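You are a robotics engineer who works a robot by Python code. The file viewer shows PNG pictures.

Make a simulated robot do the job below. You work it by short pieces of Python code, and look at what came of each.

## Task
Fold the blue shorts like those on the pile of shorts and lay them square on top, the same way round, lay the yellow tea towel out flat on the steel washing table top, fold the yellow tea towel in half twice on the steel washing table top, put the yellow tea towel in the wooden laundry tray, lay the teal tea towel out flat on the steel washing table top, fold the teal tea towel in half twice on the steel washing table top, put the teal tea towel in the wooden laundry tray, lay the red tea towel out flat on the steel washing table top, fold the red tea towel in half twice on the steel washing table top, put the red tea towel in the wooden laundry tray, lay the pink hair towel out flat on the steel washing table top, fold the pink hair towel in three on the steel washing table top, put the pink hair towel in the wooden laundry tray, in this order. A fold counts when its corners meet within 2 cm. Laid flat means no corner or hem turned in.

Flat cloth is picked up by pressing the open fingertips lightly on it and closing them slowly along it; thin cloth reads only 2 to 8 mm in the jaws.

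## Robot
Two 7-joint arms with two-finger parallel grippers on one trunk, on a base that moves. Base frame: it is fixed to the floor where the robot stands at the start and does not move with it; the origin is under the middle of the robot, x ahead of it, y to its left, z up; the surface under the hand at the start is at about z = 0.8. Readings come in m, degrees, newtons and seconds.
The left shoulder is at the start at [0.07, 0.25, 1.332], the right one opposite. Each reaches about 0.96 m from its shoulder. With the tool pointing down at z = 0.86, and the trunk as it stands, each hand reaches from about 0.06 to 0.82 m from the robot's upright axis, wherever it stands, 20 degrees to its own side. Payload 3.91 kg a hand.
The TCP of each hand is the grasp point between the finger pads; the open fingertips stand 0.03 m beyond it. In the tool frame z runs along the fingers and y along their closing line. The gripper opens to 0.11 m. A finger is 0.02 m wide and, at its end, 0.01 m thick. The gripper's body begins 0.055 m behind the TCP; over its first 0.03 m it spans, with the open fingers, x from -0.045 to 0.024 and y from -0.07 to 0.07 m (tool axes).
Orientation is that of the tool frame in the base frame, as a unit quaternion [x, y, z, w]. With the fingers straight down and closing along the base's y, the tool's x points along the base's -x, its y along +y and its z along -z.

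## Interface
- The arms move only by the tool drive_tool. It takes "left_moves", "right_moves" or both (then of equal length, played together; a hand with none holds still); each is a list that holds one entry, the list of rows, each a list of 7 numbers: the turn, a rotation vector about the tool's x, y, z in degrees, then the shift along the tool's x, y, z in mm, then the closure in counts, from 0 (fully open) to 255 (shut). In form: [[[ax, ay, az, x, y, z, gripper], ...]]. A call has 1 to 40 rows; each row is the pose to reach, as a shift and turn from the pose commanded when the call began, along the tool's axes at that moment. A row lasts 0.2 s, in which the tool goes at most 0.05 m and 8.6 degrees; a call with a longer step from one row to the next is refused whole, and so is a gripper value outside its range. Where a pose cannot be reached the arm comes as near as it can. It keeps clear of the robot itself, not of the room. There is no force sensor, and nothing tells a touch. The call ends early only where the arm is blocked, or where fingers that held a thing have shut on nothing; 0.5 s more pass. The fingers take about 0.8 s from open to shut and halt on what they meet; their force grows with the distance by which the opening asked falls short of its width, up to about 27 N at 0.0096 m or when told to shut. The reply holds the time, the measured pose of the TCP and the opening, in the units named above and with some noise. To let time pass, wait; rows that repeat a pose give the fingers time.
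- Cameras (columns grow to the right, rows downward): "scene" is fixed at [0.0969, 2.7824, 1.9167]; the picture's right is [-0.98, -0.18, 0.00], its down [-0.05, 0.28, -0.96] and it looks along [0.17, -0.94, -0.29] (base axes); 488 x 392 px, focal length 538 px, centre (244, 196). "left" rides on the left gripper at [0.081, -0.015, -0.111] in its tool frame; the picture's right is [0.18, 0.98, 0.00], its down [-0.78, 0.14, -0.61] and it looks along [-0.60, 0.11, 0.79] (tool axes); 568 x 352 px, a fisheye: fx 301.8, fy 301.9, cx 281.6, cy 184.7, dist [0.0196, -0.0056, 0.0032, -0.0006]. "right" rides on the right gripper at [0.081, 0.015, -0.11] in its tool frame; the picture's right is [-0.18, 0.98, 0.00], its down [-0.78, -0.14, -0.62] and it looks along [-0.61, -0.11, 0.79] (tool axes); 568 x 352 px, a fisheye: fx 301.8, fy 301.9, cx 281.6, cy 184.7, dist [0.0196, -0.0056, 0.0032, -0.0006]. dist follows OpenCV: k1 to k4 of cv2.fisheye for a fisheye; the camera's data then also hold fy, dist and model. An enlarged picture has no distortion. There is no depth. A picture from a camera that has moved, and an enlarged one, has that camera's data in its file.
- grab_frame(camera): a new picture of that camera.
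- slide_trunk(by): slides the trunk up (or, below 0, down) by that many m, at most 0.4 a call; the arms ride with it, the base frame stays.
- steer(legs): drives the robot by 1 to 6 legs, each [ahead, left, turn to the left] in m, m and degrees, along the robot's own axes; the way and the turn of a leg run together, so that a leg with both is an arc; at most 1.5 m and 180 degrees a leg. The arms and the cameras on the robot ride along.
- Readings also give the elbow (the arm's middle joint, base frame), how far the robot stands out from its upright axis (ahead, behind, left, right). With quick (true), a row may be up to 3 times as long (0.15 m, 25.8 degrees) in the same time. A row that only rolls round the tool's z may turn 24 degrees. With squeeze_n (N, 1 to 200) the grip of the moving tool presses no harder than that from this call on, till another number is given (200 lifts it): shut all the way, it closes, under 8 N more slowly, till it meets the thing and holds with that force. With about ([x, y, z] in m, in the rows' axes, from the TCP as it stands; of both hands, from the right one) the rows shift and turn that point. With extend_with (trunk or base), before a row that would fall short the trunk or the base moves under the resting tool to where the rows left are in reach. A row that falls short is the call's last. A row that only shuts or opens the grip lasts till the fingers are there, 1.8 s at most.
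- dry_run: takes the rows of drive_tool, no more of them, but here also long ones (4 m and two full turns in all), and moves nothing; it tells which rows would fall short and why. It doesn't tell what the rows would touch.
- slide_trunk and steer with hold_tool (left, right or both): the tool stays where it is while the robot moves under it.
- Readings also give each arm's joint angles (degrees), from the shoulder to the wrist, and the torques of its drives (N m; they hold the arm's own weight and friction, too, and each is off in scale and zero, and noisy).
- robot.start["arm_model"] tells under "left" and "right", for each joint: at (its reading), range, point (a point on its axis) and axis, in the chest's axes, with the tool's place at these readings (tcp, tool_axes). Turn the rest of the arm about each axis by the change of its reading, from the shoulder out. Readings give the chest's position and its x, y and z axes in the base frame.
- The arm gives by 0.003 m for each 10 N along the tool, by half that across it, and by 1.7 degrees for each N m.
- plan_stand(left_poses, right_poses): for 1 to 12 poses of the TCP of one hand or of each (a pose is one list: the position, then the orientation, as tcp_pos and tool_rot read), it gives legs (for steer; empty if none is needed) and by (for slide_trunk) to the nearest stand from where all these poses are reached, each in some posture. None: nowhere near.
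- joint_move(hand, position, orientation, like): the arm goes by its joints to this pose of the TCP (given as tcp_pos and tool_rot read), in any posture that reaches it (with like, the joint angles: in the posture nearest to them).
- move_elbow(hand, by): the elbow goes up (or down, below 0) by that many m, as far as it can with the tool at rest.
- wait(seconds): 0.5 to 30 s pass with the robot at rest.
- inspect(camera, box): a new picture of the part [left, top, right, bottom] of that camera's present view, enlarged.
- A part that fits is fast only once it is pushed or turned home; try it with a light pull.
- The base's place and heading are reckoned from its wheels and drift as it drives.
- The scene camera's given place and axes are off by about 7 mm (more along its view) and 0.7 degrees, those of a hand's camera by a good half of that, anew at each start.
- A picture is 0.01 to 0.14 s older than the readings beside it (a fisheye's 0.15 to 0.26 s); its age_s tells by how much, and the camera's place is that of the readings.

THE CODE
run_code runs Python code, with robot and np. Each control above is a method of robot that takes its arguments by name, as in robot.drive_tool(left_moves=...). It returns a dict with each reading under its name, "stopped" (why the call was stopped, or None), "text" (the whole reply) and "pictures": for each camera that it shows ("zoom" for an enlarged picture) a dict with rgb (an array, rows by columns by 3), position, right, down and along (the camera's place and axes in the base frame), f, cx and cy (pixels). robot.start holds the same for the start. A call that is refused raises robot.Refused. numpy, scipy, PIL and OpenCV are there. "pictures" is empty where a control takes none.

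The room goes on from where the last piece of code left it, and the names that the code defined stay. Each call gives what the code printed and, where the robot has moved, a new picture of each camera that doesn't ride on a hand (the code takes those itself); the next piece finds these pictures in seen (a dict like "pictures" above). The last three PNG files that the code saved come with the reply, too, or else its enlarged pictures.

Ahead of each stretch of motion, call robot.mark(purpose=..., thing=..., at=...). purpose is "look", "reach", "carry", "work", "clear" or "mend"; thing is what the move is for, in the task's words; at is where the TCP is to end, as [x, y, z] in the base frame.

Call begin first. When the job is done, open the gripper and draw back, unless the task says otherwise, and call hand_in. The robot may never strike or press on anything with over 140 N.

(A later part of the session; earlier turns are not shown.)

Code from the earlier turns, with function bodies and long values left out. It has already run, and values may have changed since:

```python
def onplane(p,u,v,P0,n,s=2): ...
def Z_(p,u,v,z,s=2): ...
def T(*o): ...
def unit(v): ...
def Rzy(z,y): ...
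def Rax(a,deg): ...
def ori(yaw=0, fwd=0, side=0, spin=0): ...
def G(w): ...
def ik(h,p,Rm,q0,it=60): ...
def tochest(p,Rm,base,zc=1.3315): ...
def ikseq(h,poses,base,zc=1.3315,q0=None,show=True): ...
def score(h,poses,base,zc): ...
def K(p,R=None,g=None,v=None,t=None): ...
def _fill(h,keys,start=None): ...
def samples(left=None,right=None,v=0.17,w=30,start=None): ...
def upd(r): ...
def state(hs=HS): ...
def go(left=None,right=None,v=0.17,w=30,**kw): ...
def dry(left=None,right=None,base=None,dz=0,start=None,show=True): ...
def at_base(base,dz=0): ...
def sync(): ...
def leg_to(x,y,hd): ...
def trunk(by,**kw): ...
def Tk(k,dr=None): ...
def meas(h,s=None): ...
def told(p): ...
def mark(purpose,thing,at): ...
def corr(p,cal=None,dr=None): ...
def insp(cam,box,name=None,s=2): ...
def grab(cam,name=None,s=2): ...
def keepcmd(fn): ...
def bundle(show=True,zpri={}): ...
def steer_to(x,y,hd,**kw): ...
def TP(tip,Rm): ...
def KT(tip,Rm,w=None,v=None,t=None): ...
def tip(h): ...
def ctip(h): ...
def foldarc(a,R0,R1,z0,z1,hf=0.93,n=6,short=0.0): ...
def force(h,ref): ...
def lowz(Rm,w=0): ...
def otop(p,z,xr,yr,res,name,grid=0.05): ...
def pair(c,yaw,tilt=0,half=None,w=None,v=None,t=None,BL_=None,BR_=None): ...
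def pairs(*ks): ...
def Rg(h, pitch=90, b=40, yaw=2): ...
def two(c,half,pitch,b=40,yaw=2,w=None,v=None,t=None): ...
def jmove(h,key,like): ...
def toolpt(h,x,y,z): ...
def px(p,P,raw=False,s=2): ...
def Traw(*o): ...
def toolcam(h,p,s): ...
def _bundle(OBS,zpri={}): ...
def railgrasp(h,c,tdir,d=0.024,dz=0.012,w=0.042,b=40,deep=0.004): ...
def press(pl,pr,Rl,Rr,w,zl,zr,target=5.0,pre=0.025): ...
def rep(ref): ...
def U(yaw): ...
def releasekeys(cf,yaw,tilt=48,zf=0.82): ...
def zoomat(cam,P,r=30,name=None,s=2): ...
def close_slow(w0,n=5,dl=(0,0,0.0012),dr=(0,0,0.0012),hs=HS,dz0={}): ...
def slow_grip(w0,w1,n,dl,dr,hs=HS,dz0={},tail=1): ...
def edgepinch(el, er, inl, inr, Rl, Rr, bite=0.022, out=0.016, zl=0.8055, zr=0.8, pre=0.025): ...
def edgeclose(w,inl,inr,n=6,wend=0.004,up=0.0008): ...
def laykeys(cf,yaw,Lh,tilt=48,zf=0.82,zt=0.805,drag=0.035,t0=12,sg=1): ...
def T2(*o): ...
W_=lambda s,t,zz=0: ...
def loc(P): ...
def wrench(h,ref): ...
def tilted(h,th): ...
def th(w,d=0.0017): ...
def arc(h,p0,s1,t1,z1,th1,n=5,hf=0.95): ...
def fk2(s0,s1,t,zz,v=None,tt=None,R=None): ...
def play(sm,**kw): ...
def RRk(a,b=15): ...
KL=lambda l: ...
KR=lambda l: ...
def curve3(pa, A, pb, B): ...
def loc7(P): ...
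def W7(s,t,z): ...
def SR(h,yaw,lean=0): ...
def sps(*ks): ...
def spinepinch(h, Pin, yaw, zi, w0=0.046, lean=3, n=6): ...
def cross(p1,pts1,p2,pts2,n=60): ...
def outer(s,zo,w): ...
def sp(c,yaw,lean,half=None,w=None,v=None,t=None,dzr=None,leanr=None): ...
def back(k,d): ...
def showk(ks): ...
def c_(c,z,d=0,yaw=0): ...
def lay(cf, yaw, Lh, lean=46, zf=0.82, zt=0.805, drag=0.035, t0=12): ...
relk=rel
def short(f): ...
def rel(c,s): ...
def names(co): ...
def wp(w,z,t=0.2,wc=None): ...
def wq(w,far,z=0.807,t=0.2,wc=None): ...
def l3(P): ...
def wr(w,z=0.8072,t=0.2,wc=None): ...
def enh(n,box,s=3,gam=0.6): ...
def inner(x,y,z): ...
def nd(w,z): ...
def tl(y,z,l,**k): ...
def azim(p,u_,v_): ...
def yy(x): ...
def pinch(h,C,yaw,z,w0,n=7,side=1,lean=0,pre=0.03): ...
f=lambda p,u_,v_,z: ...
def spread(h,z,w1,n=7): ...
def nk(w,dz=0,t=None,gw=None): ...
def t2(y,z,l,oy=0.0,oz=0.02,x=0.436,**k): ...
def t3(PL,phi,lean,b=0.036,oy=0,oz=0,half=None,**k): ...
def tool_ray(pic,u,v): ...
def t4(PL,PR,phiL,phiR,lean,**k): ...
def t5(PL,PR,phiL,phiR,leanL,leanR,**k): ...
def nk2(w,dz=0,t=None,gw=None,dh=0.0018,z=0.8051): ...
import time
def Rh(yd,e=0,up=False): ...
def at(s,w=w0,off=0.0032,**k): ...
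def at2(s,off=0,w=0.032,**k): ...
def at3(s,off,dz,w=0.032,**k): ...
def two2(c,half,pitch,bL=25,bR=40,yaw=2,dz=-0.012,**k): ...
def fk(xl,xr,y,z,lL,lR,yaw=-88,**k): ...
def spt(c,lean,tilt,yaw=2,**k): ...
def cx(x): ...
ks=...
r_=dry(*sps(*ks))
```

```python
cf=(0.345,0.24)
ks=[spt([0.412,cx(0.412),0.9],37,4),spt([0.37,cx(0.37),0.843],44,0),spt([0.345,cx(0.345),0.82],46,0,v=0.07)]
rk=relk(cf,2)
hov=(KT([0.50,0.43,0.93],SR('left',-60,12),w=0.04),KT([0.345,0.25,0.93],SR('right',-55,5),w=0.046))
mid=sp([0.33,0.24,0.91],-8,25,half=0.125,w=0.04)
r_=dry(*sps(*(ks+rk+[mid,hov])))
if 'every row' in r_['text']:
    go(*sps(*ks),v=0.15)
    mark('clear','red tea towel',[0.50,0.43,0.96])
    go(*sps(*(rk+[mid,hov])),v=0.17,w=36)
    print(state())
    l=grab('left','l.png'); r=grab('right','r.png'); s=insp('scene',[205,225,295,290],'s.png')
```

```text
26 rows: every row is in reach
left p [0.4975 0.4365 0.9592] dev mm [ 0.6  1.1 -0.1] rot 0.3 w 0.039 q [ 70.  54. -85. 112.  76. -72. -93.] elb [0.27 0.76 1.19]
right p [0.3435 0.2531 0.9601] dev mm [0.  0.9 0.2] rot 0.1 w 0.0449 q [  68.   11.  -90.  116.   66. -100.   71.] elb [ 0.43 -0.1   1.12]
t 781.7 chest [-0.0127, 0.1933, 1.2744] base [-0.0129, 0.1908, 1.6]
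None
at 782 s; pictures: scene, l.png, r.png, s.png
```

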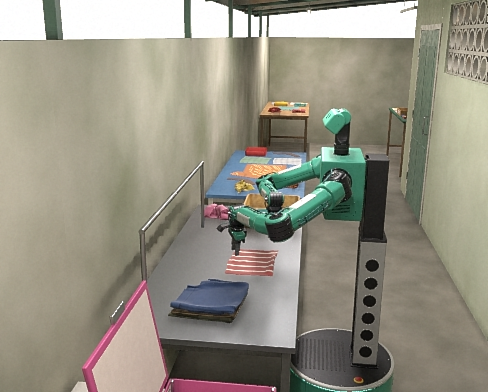

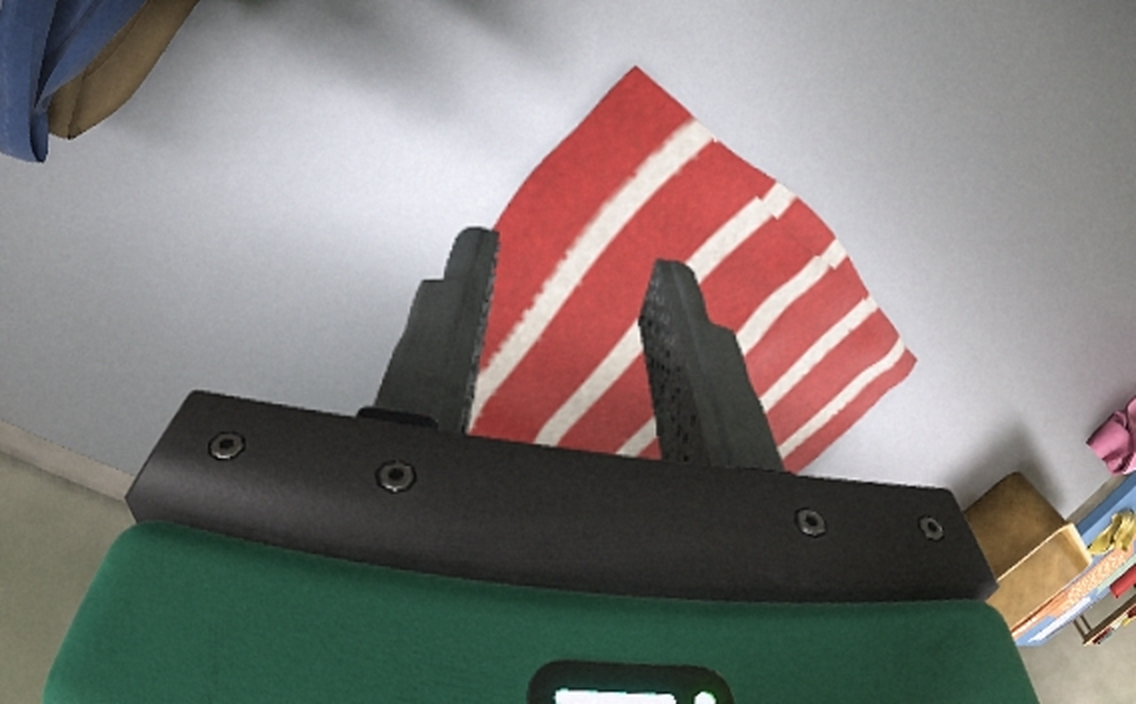

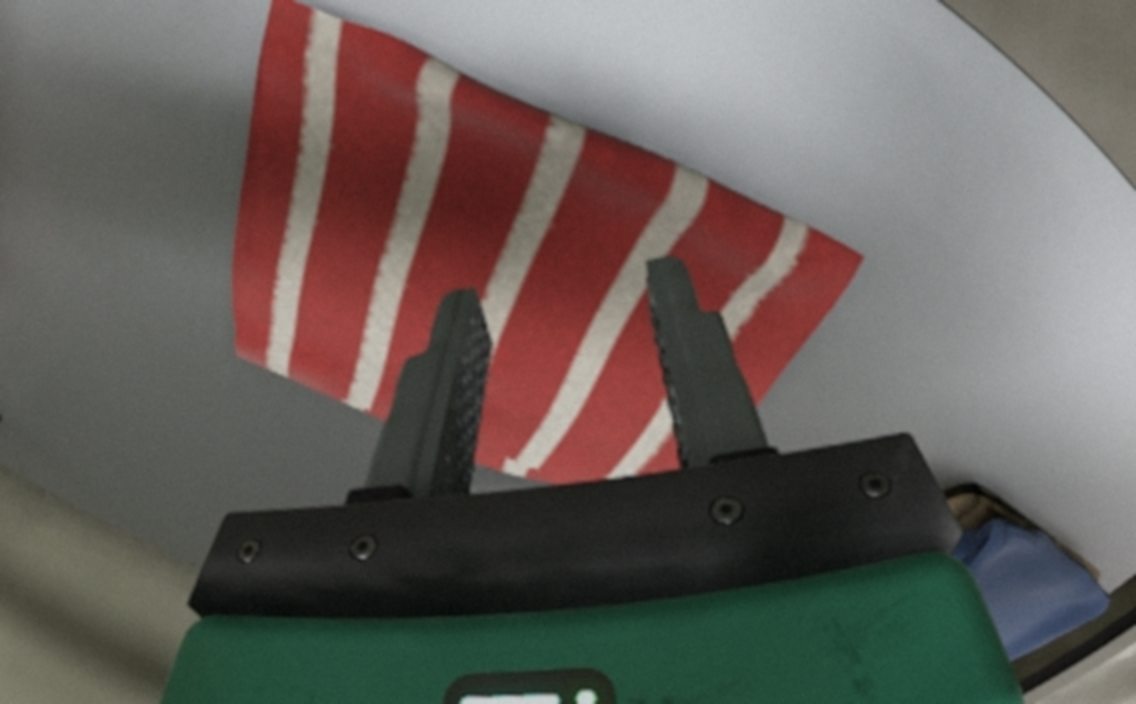

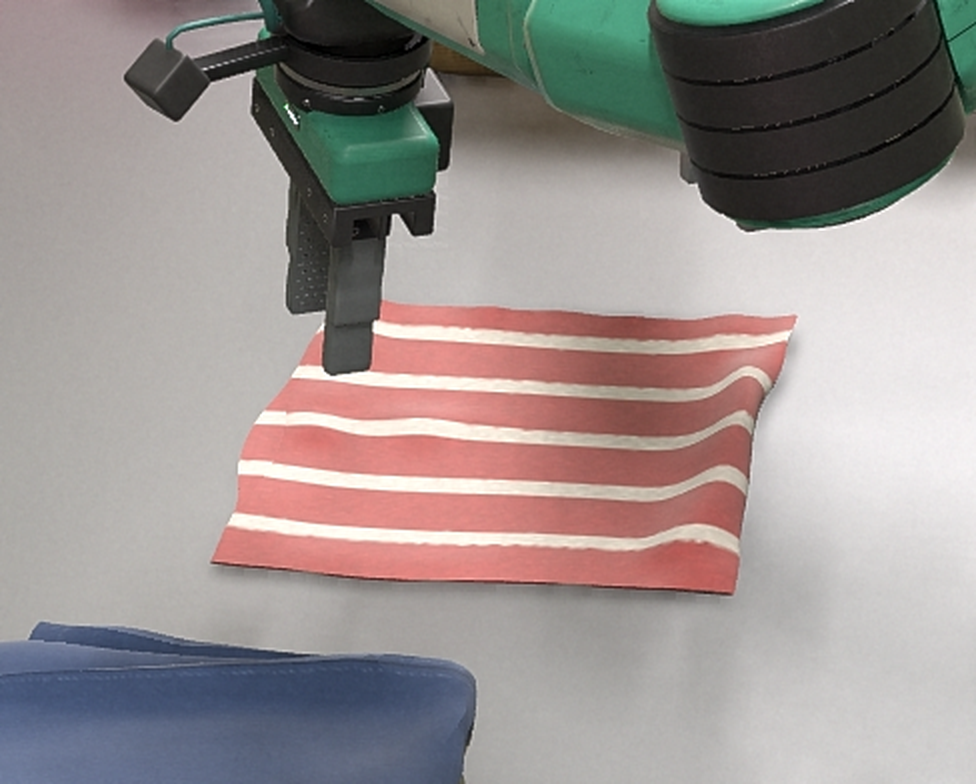

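```python
lz=insp('left',[290,20,430,150],'lz.png',2); lz2=insp('left',[400,120,480,200],'lz2.png',2)
P={}
for nm,pic,p_,z_ in [('H+',l,(636,66),0.808),('H-',l,(916,359),0.809),('side+',l,(520,190),0.808),('C+',r,(863,258),0.804),('H-r',r,(237,353),0.804),('C-',r,(276,-5),0.804),('side+r',r,(762,400),0.803)]:
    P[nm]=Z_(pic,p_[0],p_[1],z_); print(nm,np.round(P[nm],4))
otop(l,0.808,(0.40,0.62),(0.05,0.45),0.0004,'o.png',0.02)
```

```text
H+ [0.5567 0.4075 0.808 ]
H- [0.5584 0.0959 0.809 ]
side+ [0.4808 0.4111 0.808 ]
C+ [0.3244 0.3974 0.804 ]
H-r [0.5566 0.0974 0.804 ]
C- [0.3287 0.0849 0.804 ]
side+r [0.4299 0.4073 0.803 ]
at 782 s; pictures: lz.png, lz2.png, o.png
```

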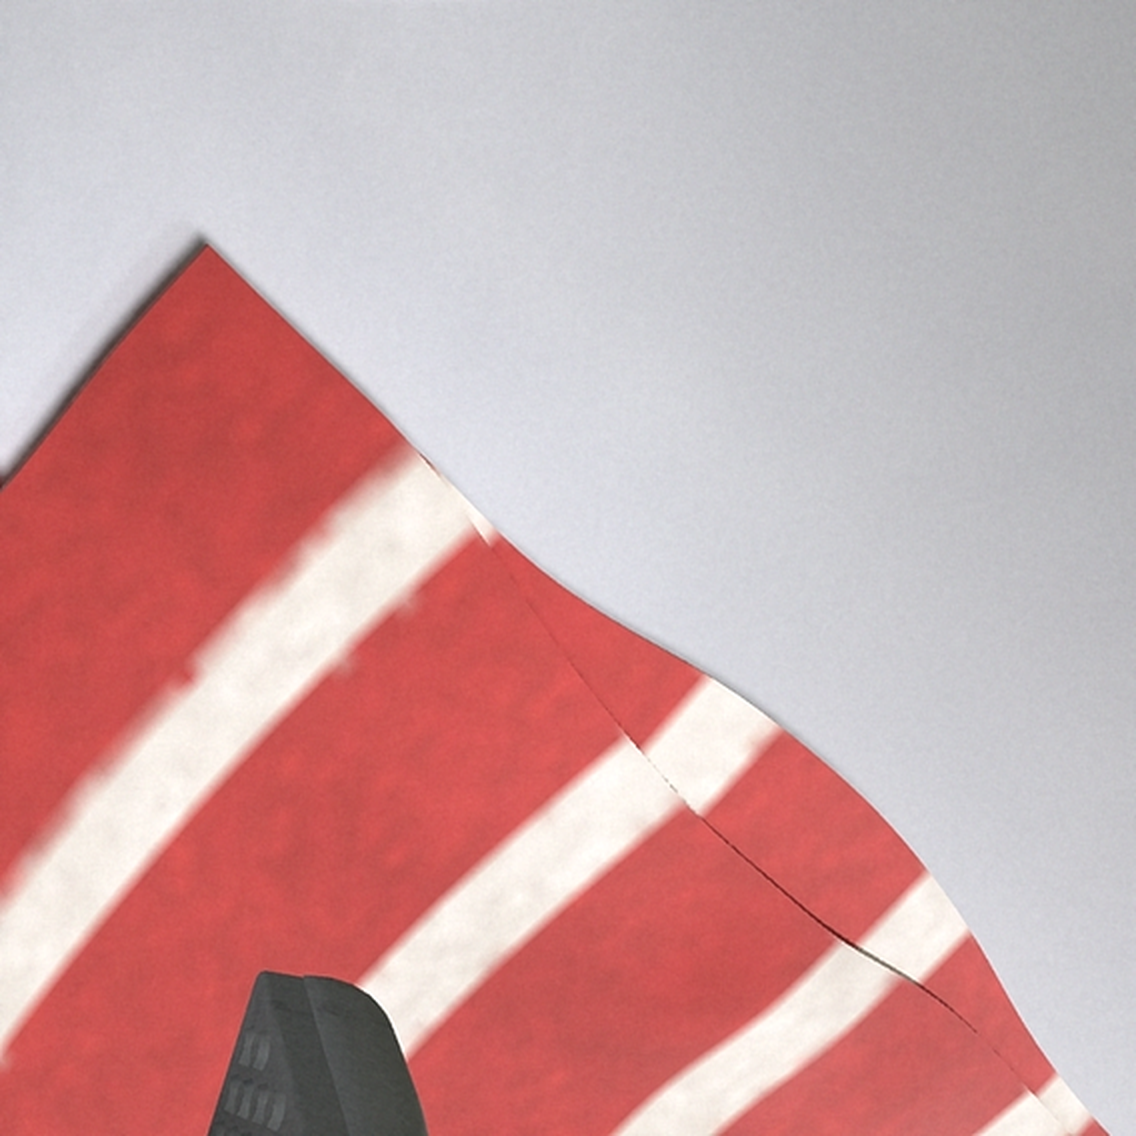

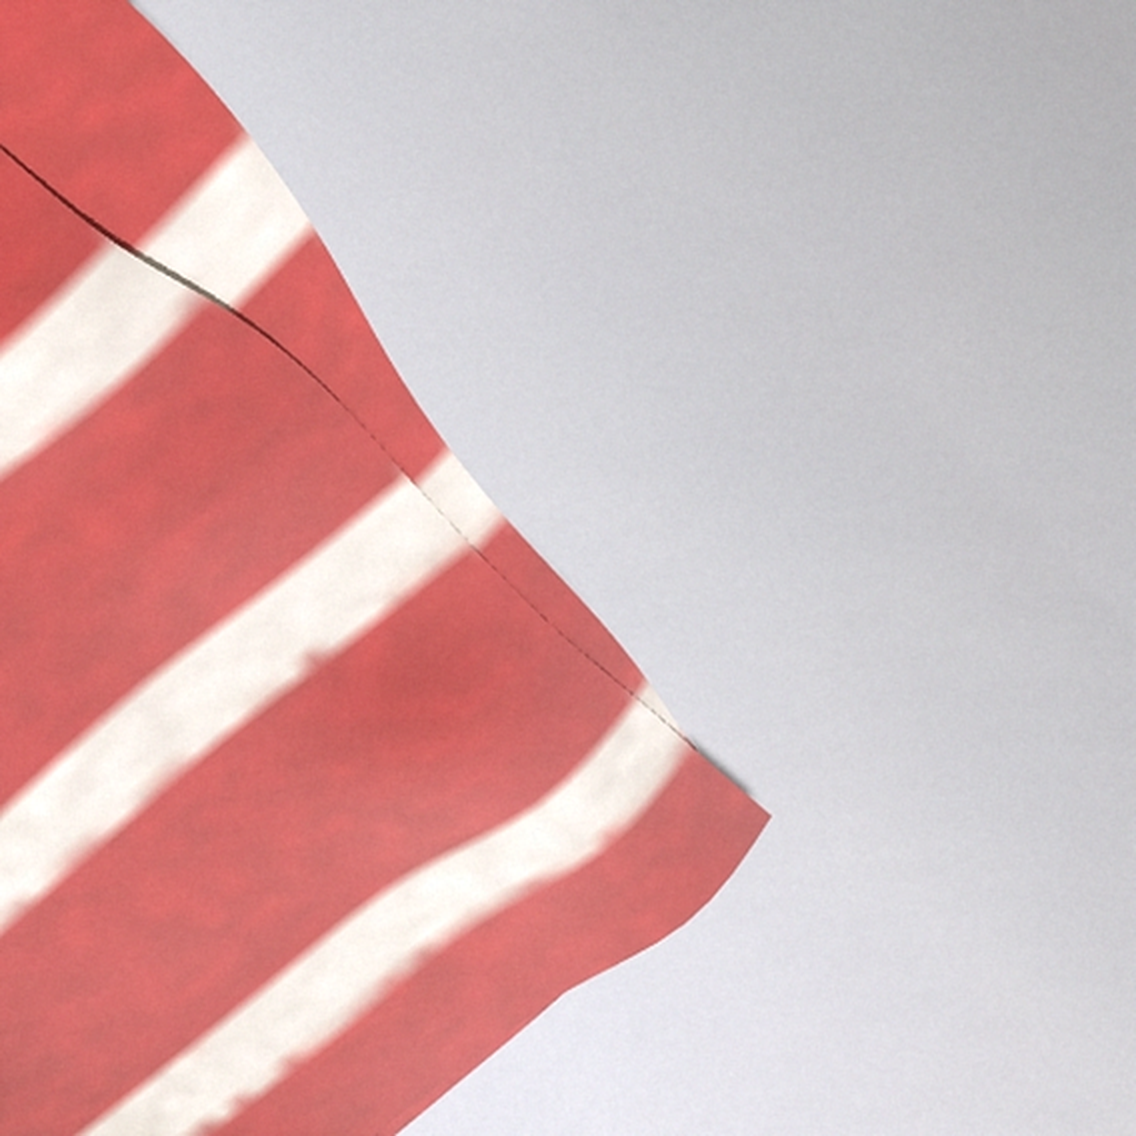

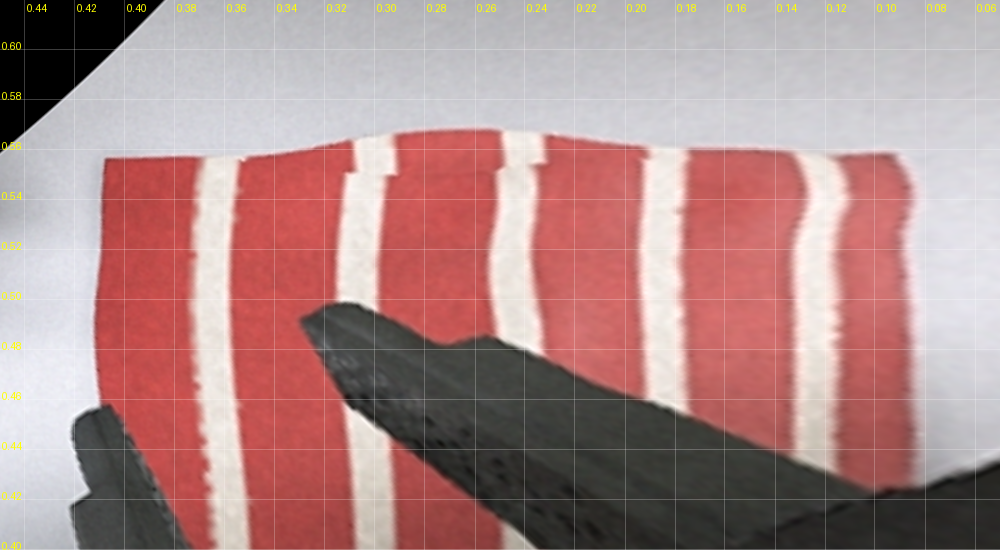

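```python
YF=-88
dR,cR=pinch('right',(0.343,0.367),-89,0.800,0.042,side=1)
Lw=[KT([0.49,0.455,0.90],SR('left',YF,35),w=0.044),KT([0.48,0.46,0.875],SR('left',YF,50),w=0.044),KT([0.48,0.455,0.865],SR('left',YF,53),w=0.044)]
lift=[KT([0.345,0.347,0.83],SR('right',-89,0),v=0.08),KT([0.352,0.335,0.895],SR('right',-89,0))]
r_=dry(Lw+[Lw[-1]]*(len(cR)+2),dR+cR+lift)
mark('reach','red tea towel',[0.343,0.367,0.83])
if 'every row' in r_['text']:
    go(Lw,dR,v=0.15,w=34); print(state())
    go(None,cR); print(state())
    r=grab('right','r.png'); l=grab('left','l.png'); s=insp('scene',[205,225,295,290],'s.png')
```

```text
24 rows: every row is in reach
left p [0.4799 0.4789 0.8826] dev mm [ 0.7 -0.  -0.5] rot 0.2 w 0.0417 q [  32.   58.  -53.   95.  115.  -58. -172.] elb [0.17 0.78 1.09]
right p [0.3431 0.3679 0.8311] dev mm [0.1 0.9 1.1] rot 0.0 w 0.0417 q [ 54.  -3. -93.  91.  53. -90.  96.] elb [ 0.38 -0.01  1.04]
t 784.1 chest [-0.0136, 0.1941, 1.274] base [-0.0129, 0.1908, 1.6]
None
left p [0.4799 0.4791 0.8826] dev mm [ 0.7  0.2 -0.5] rot 0.2 w 0.0417 q [  32.   58.  -53.   95.  115.  -58. -172.] elb [0.16 0.78 1.09]
right p [0.3434 0.345  0.8311] dev mm [0.  1.5 1.1] rot 0.3 w 0.0 q [ 54.   0. -93.  94.  53. -90.  96.] elb [ 0.38 -0.03  1.04]
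t 786.3 chest [-0.0136, 0.1941, 1.2739] base [-0.0129, 0.1907, 1.6]
None
at 786 s; pictures: scene, r.png, l.png, s.png
```

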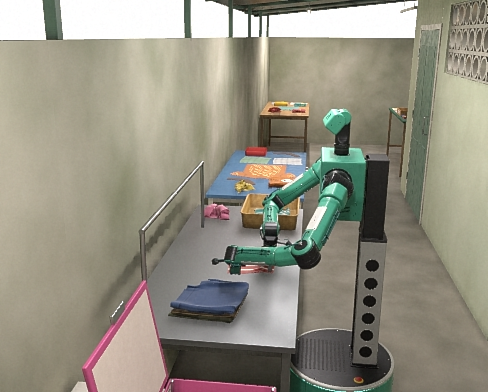

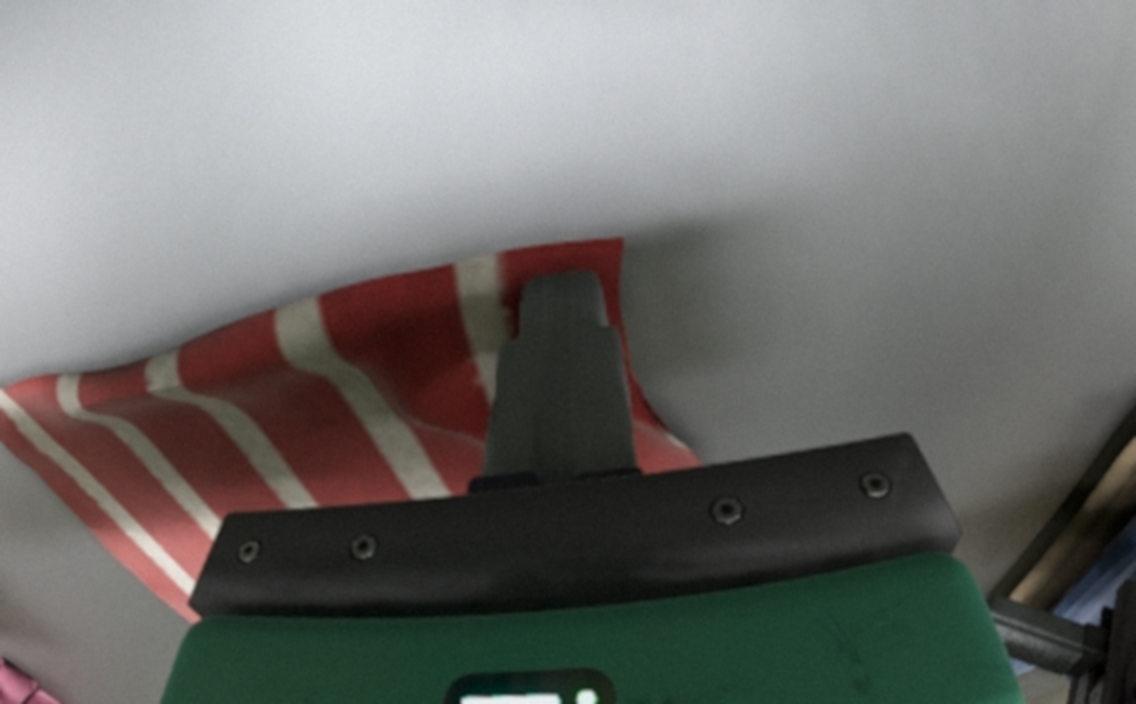

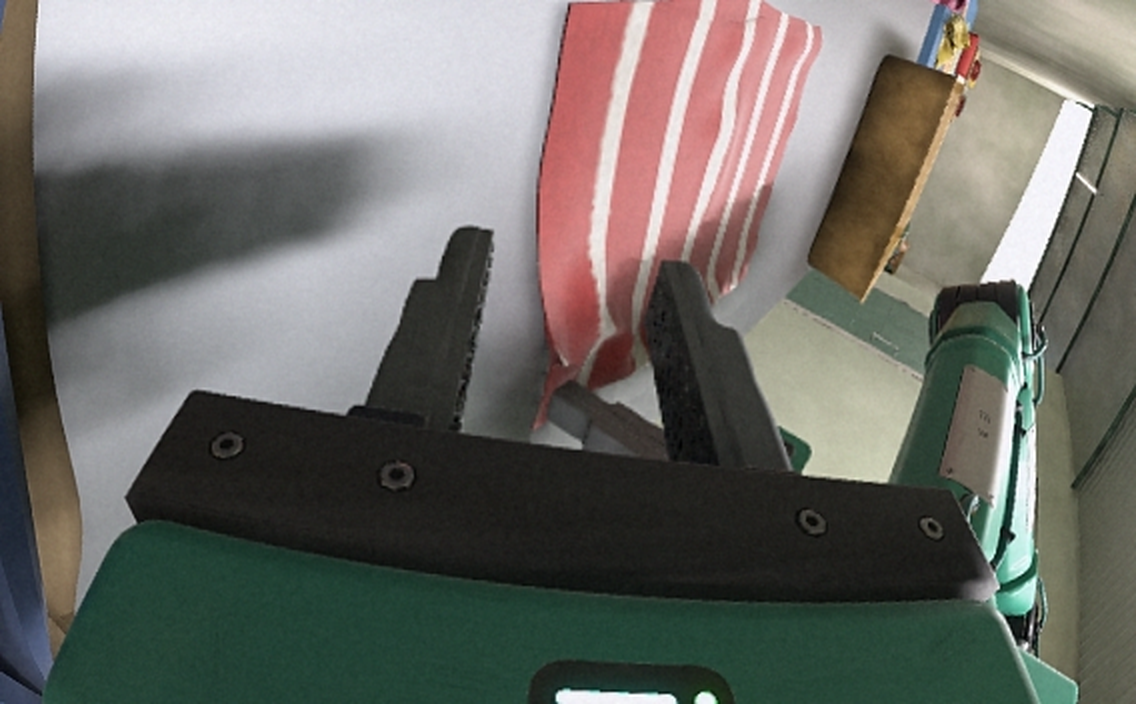

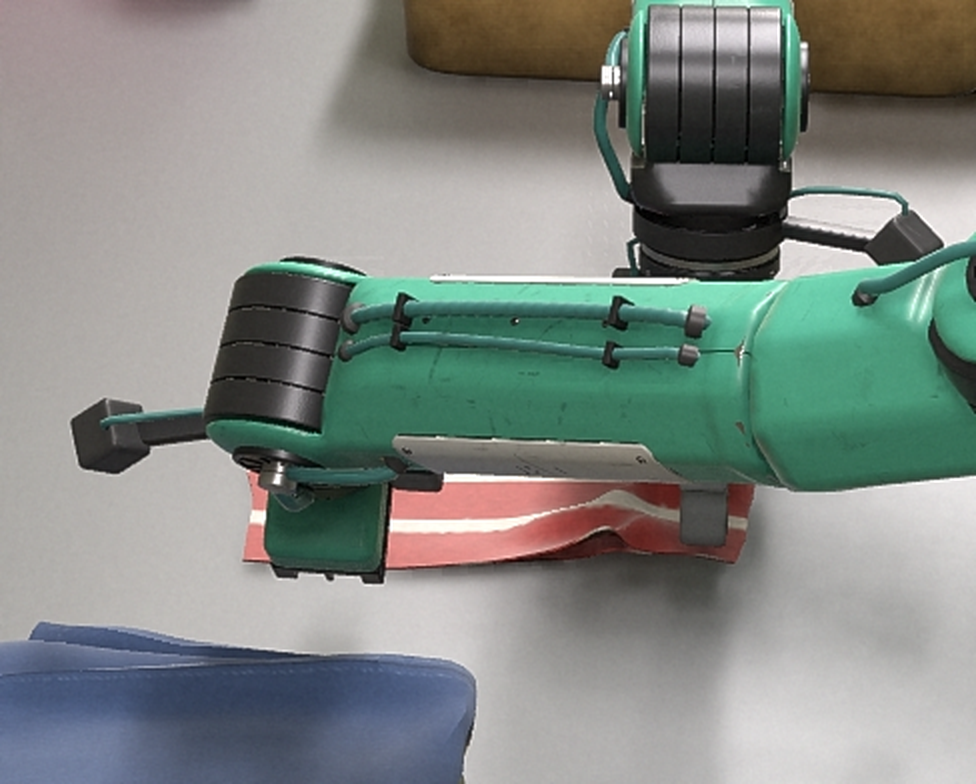

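```python
for nm,pic,p_,z_ in [('H+',l,(568,3),0.808),('H-',l,(820,28),0.809),('C+',r,(623,238),0.804),('Cs1',r,(478,258),0.804),('Cs3',r,(165,353),0.806),('C-',r,(-5,385),0.804)]:
    print(nm,np.round(Z_(pic,p_[0],p_[1],z_),4))
```

```text
H+ [0.5444 0.4032 0.808 ]
H- [0.5723 0.0757 0.809 ]
C+ [0.3252 0.3626 0.804 ]
Cs1 [0.325  0.3246 0.804 ]
Cs3 [0.3362 0.2117 0.806 ]
C- [0.3353 0.0954 0.804 ]
at 786 s; pictures: none, as the robot has not moved
```

```python
R_=SR('right',-89,0)
mark('mend','red tea towel',[0.343,0.38,0.83])
Rk=[KT([0.3434,0.3435,0.7982],R_,t=0.3),KT([0.343,0.380,0.7982],R_,v=0.05),KT([0.343,0.381,0.815],R_,t=0.4),KT([0.338,0.385,0.845],SR('right',-44,3),w=0.05)]
r_=dry(None,Rk)
if 'every row' in r_['text']: go(None,Rk,v=0.12,w=36)
print(state())
r=grab('right','r.png'); l=grab('left','l.png'); s=insp('scene',[205,225,295,290],'s.png')
```

```text
15 rows: every row is in reach
left p [0.48   0.4791 0.8825] dev mm [ 0.8  0.2 -0.6] rot 0.2 w 0.0417 q [  32.   58.  -53.   95.  115.  -58. -172.] elb [0.16 0.78 1.09]
right p [0.3376 0.387  0.8746] dev mm [ 0.7  0.9 -0.4] rot 0.3 w 0.0503 q [ 63.  -7. -98.  92.  61. -90.  57.] elb [0.41 0.02 1.09]
t 789.6 chest [-0.0131, 0.1944, 1.2735] base [-0.0129, 0.1907, 1.6]
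None
at 790 s; pictures: scene, r.png, l.png, s.png
```

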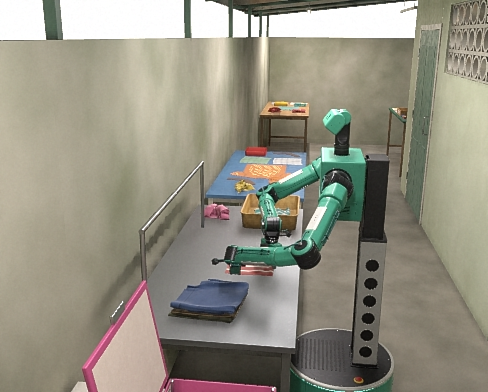

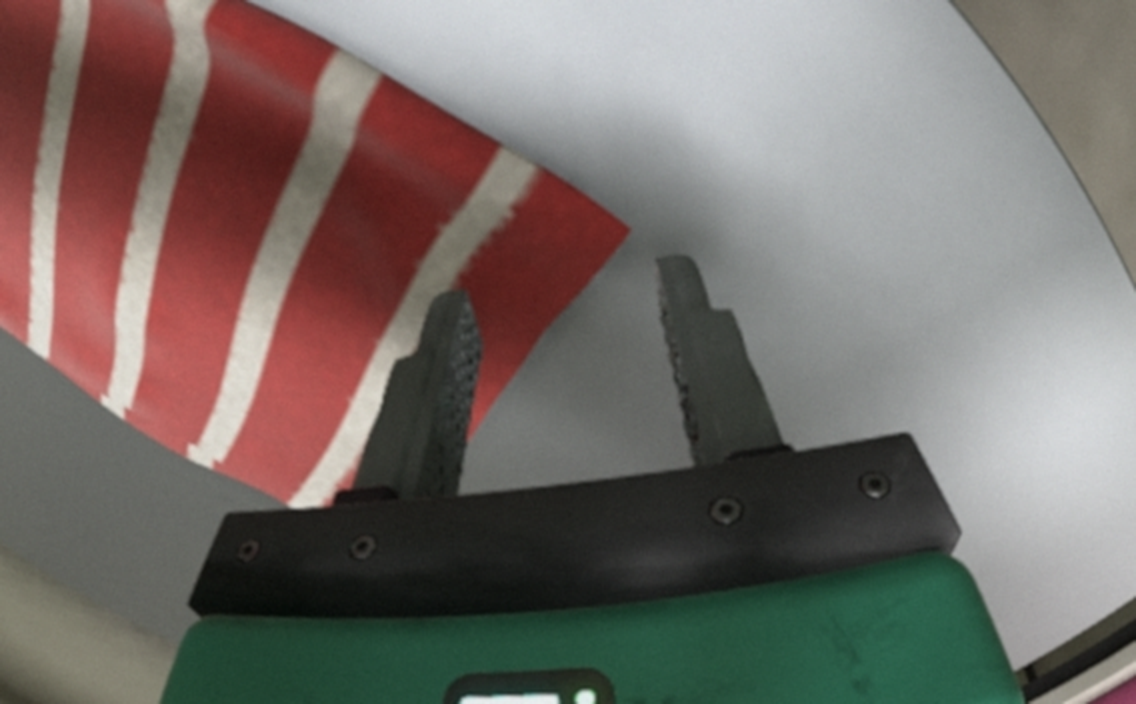

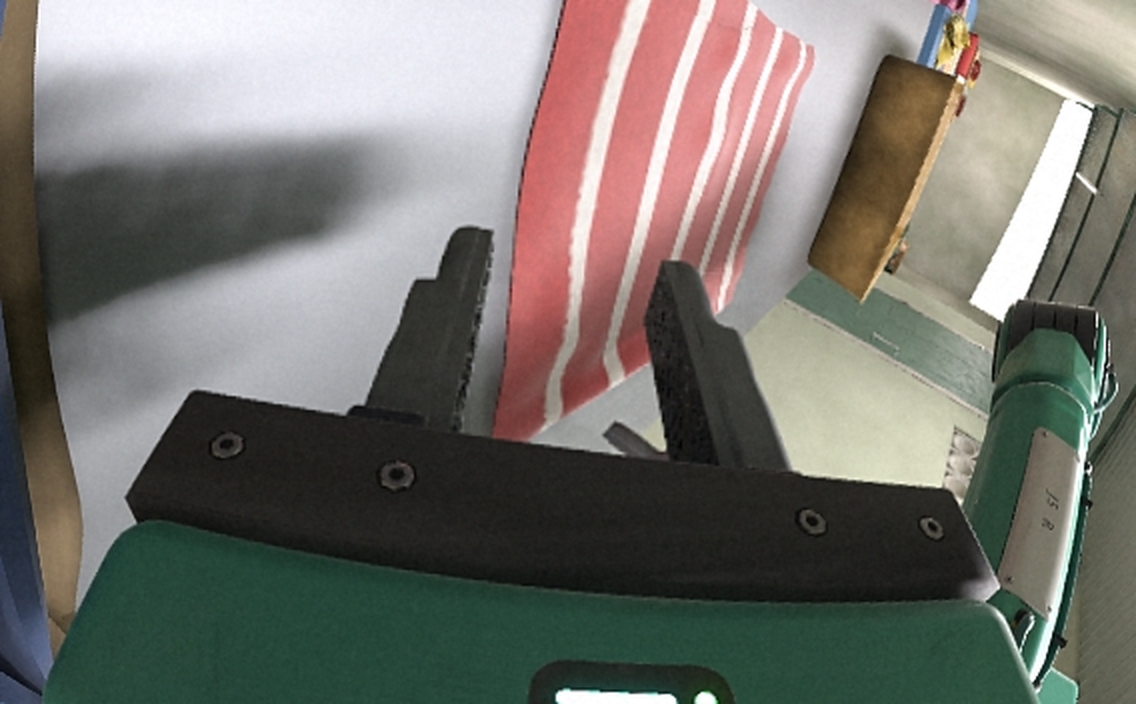

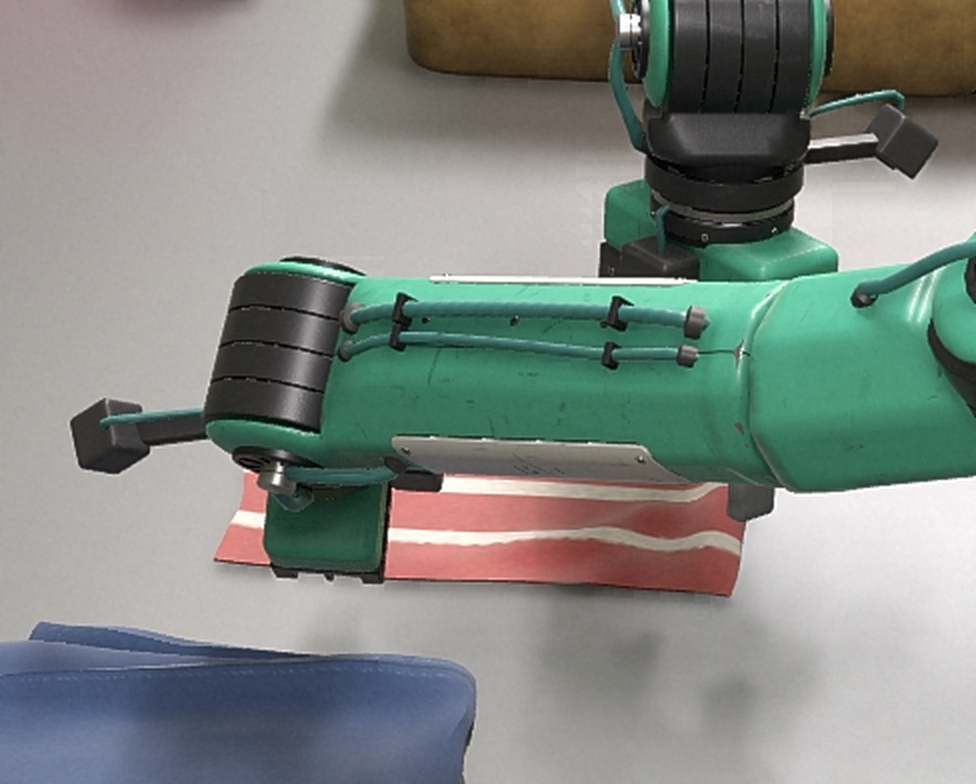

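```python
Cc=Z_(r,630,230,0.8035); print(Cc)
Pin=Cc[:2]+U(-44)[:2]*0.040
ks,cl=spinepinch('right',Pin,-44,0.7982,w0=0.05,lean=3,n=6)
mark('reach','red tea towel',[Pin[0],Pin[1],0.83])
go(None,ks,v=0.1); print(state())
go(None,cl); print(state())
r=grab('right','r.png'); rz=insp('right',[190,60,370,240],'rz.png',2)
```

```text
[0.325  0.3994 0.8035]
left p [0.4797 0.4787 0.8828] dev mm [ 0.5 -0.2 -0.3] rot 0.2 w 0.0417 q [  32.   58.  -53.   95.  115.  -58. -172.] elb [0.16 0.78 1.09]
right p [0.3352 0.3909 0.8303] dev mm [0.6 0.8 3.7] rot 0.3 w 0.0499 q [  60.   -8. -100.   87.   58.  -86.   56.] elb [0.4  0.03 1.07]
t 791.0 chest [-0.0138, 0.1938, 1.2738] base [-0.0129, 0.1907, 1.6]
None
left p [0.4797 0.4791 0.8827] dev mm [ 0.5  0.2 -0.4] rot 0.2 w 0.0417 q [  32.   58.  -53.   95.  115.  -58. -172.] elb [0.16 0.78 1.09]
right p [0.3504 0.3759 0.831 ] dev mm [-0.4  1.4  1.7] rot 0.3 w 0.0031 q [  61.   -6. -100.   88.   59.  -85.   55.] elb [0.4  0.01 1.08]
t 792.9 chest [-0.0138, 0.1943, 1.2738] base [-0.0129, 0.1908, 1.6]
None
at 793 s; pictures: scene, r.png, rz.png
```

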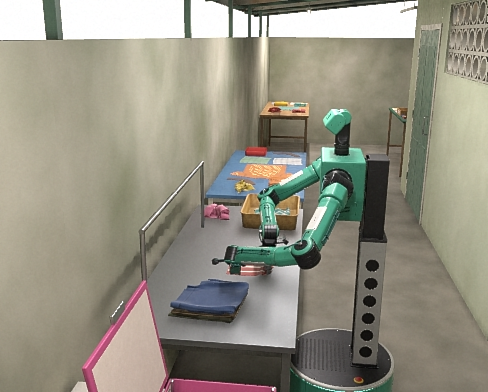

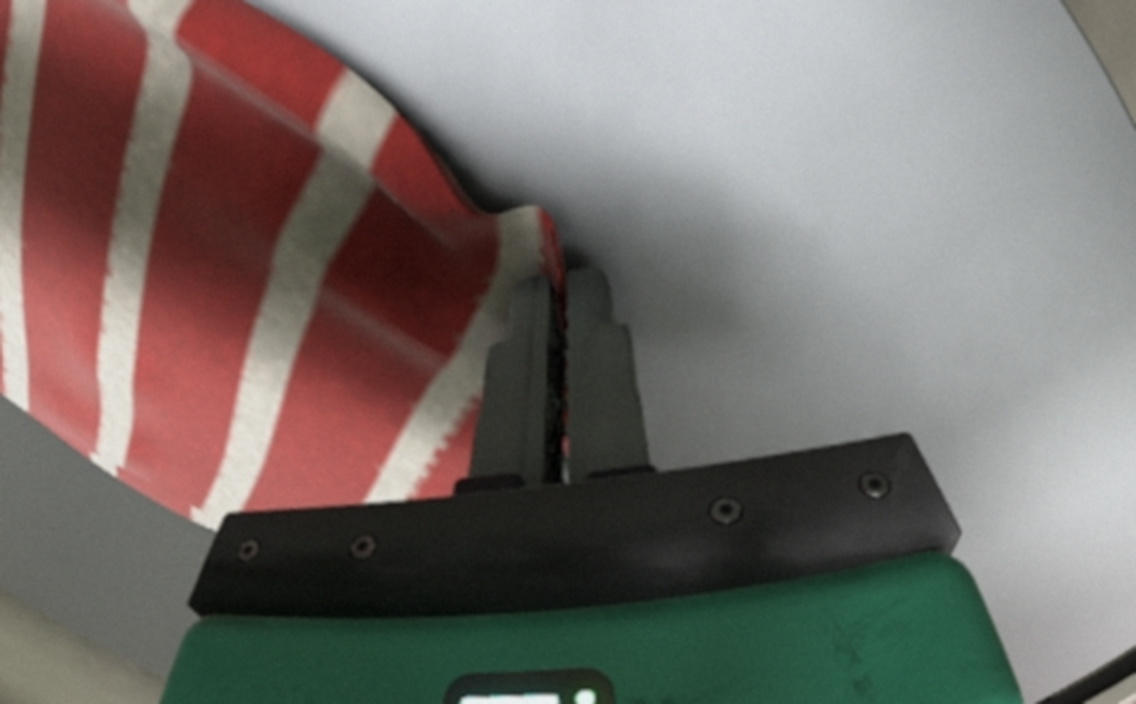

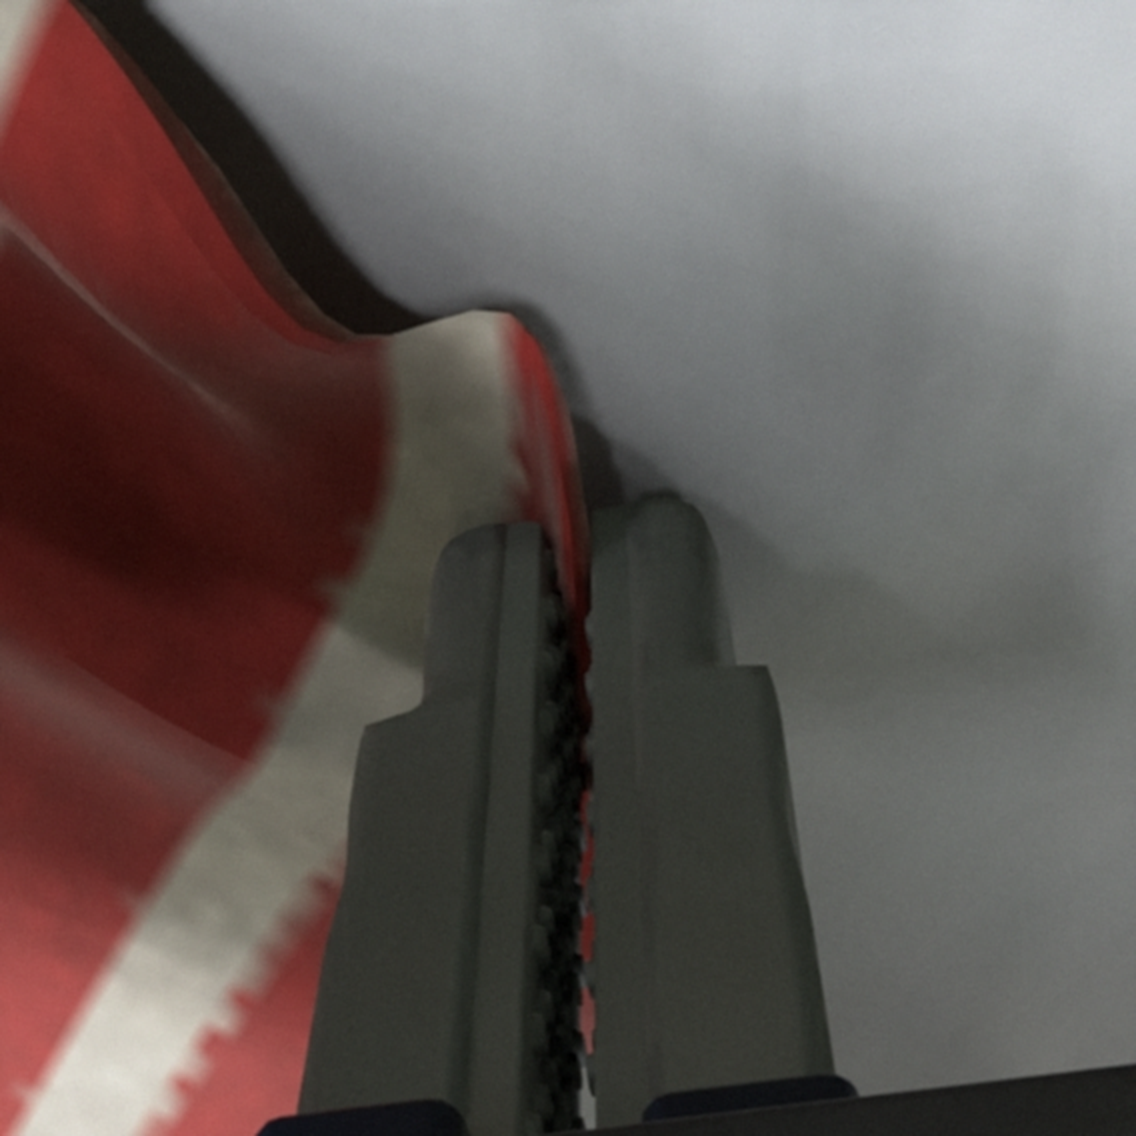

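```python
Rk=[KT([0.353,0.371,0.83],SR('right',-48,3),v=0.08),KT([0.362,0.345,0.892],SR('right',-62,0))]
mark('work','red tea towel',[0.362,0.345,0.922])
r_=dry(None,Rk)
if 'every row' in r_['text']: go(None,Rk,v=0.12,w=30)
print(state())
l=grab('left','l.png'); lz=insp('left',[200,0,400,220],'lz.png',2); s=insp('scene',[215,240,285,285],'s.png')
```

```text
5 rows: every row is in reach
left p [0.48   0.4791 0.8826] dev mm [ 0.8  0.2 -0.5] rot 0.2 w 0.0417 q [  32.   58.  -53.   95.  115.  -58. -172.] elb [0.16 0.78 1.09]
right p [0.3624 0.3461 0.9222] dev mm [0.4 1.1 0.2] rot 0.3 w 0.0027 q [ 64.   0. -91. 100.  64. -93.  73.] elb [ 0.42 -0.03  1.1 ]
t 794.4 chest [-0.0129, 0.1941, 1.2741] base [-0.0129, 0.1907, 1.6]
None
at 794 s; pictures: scene, l.png, lz.png, s.png
```

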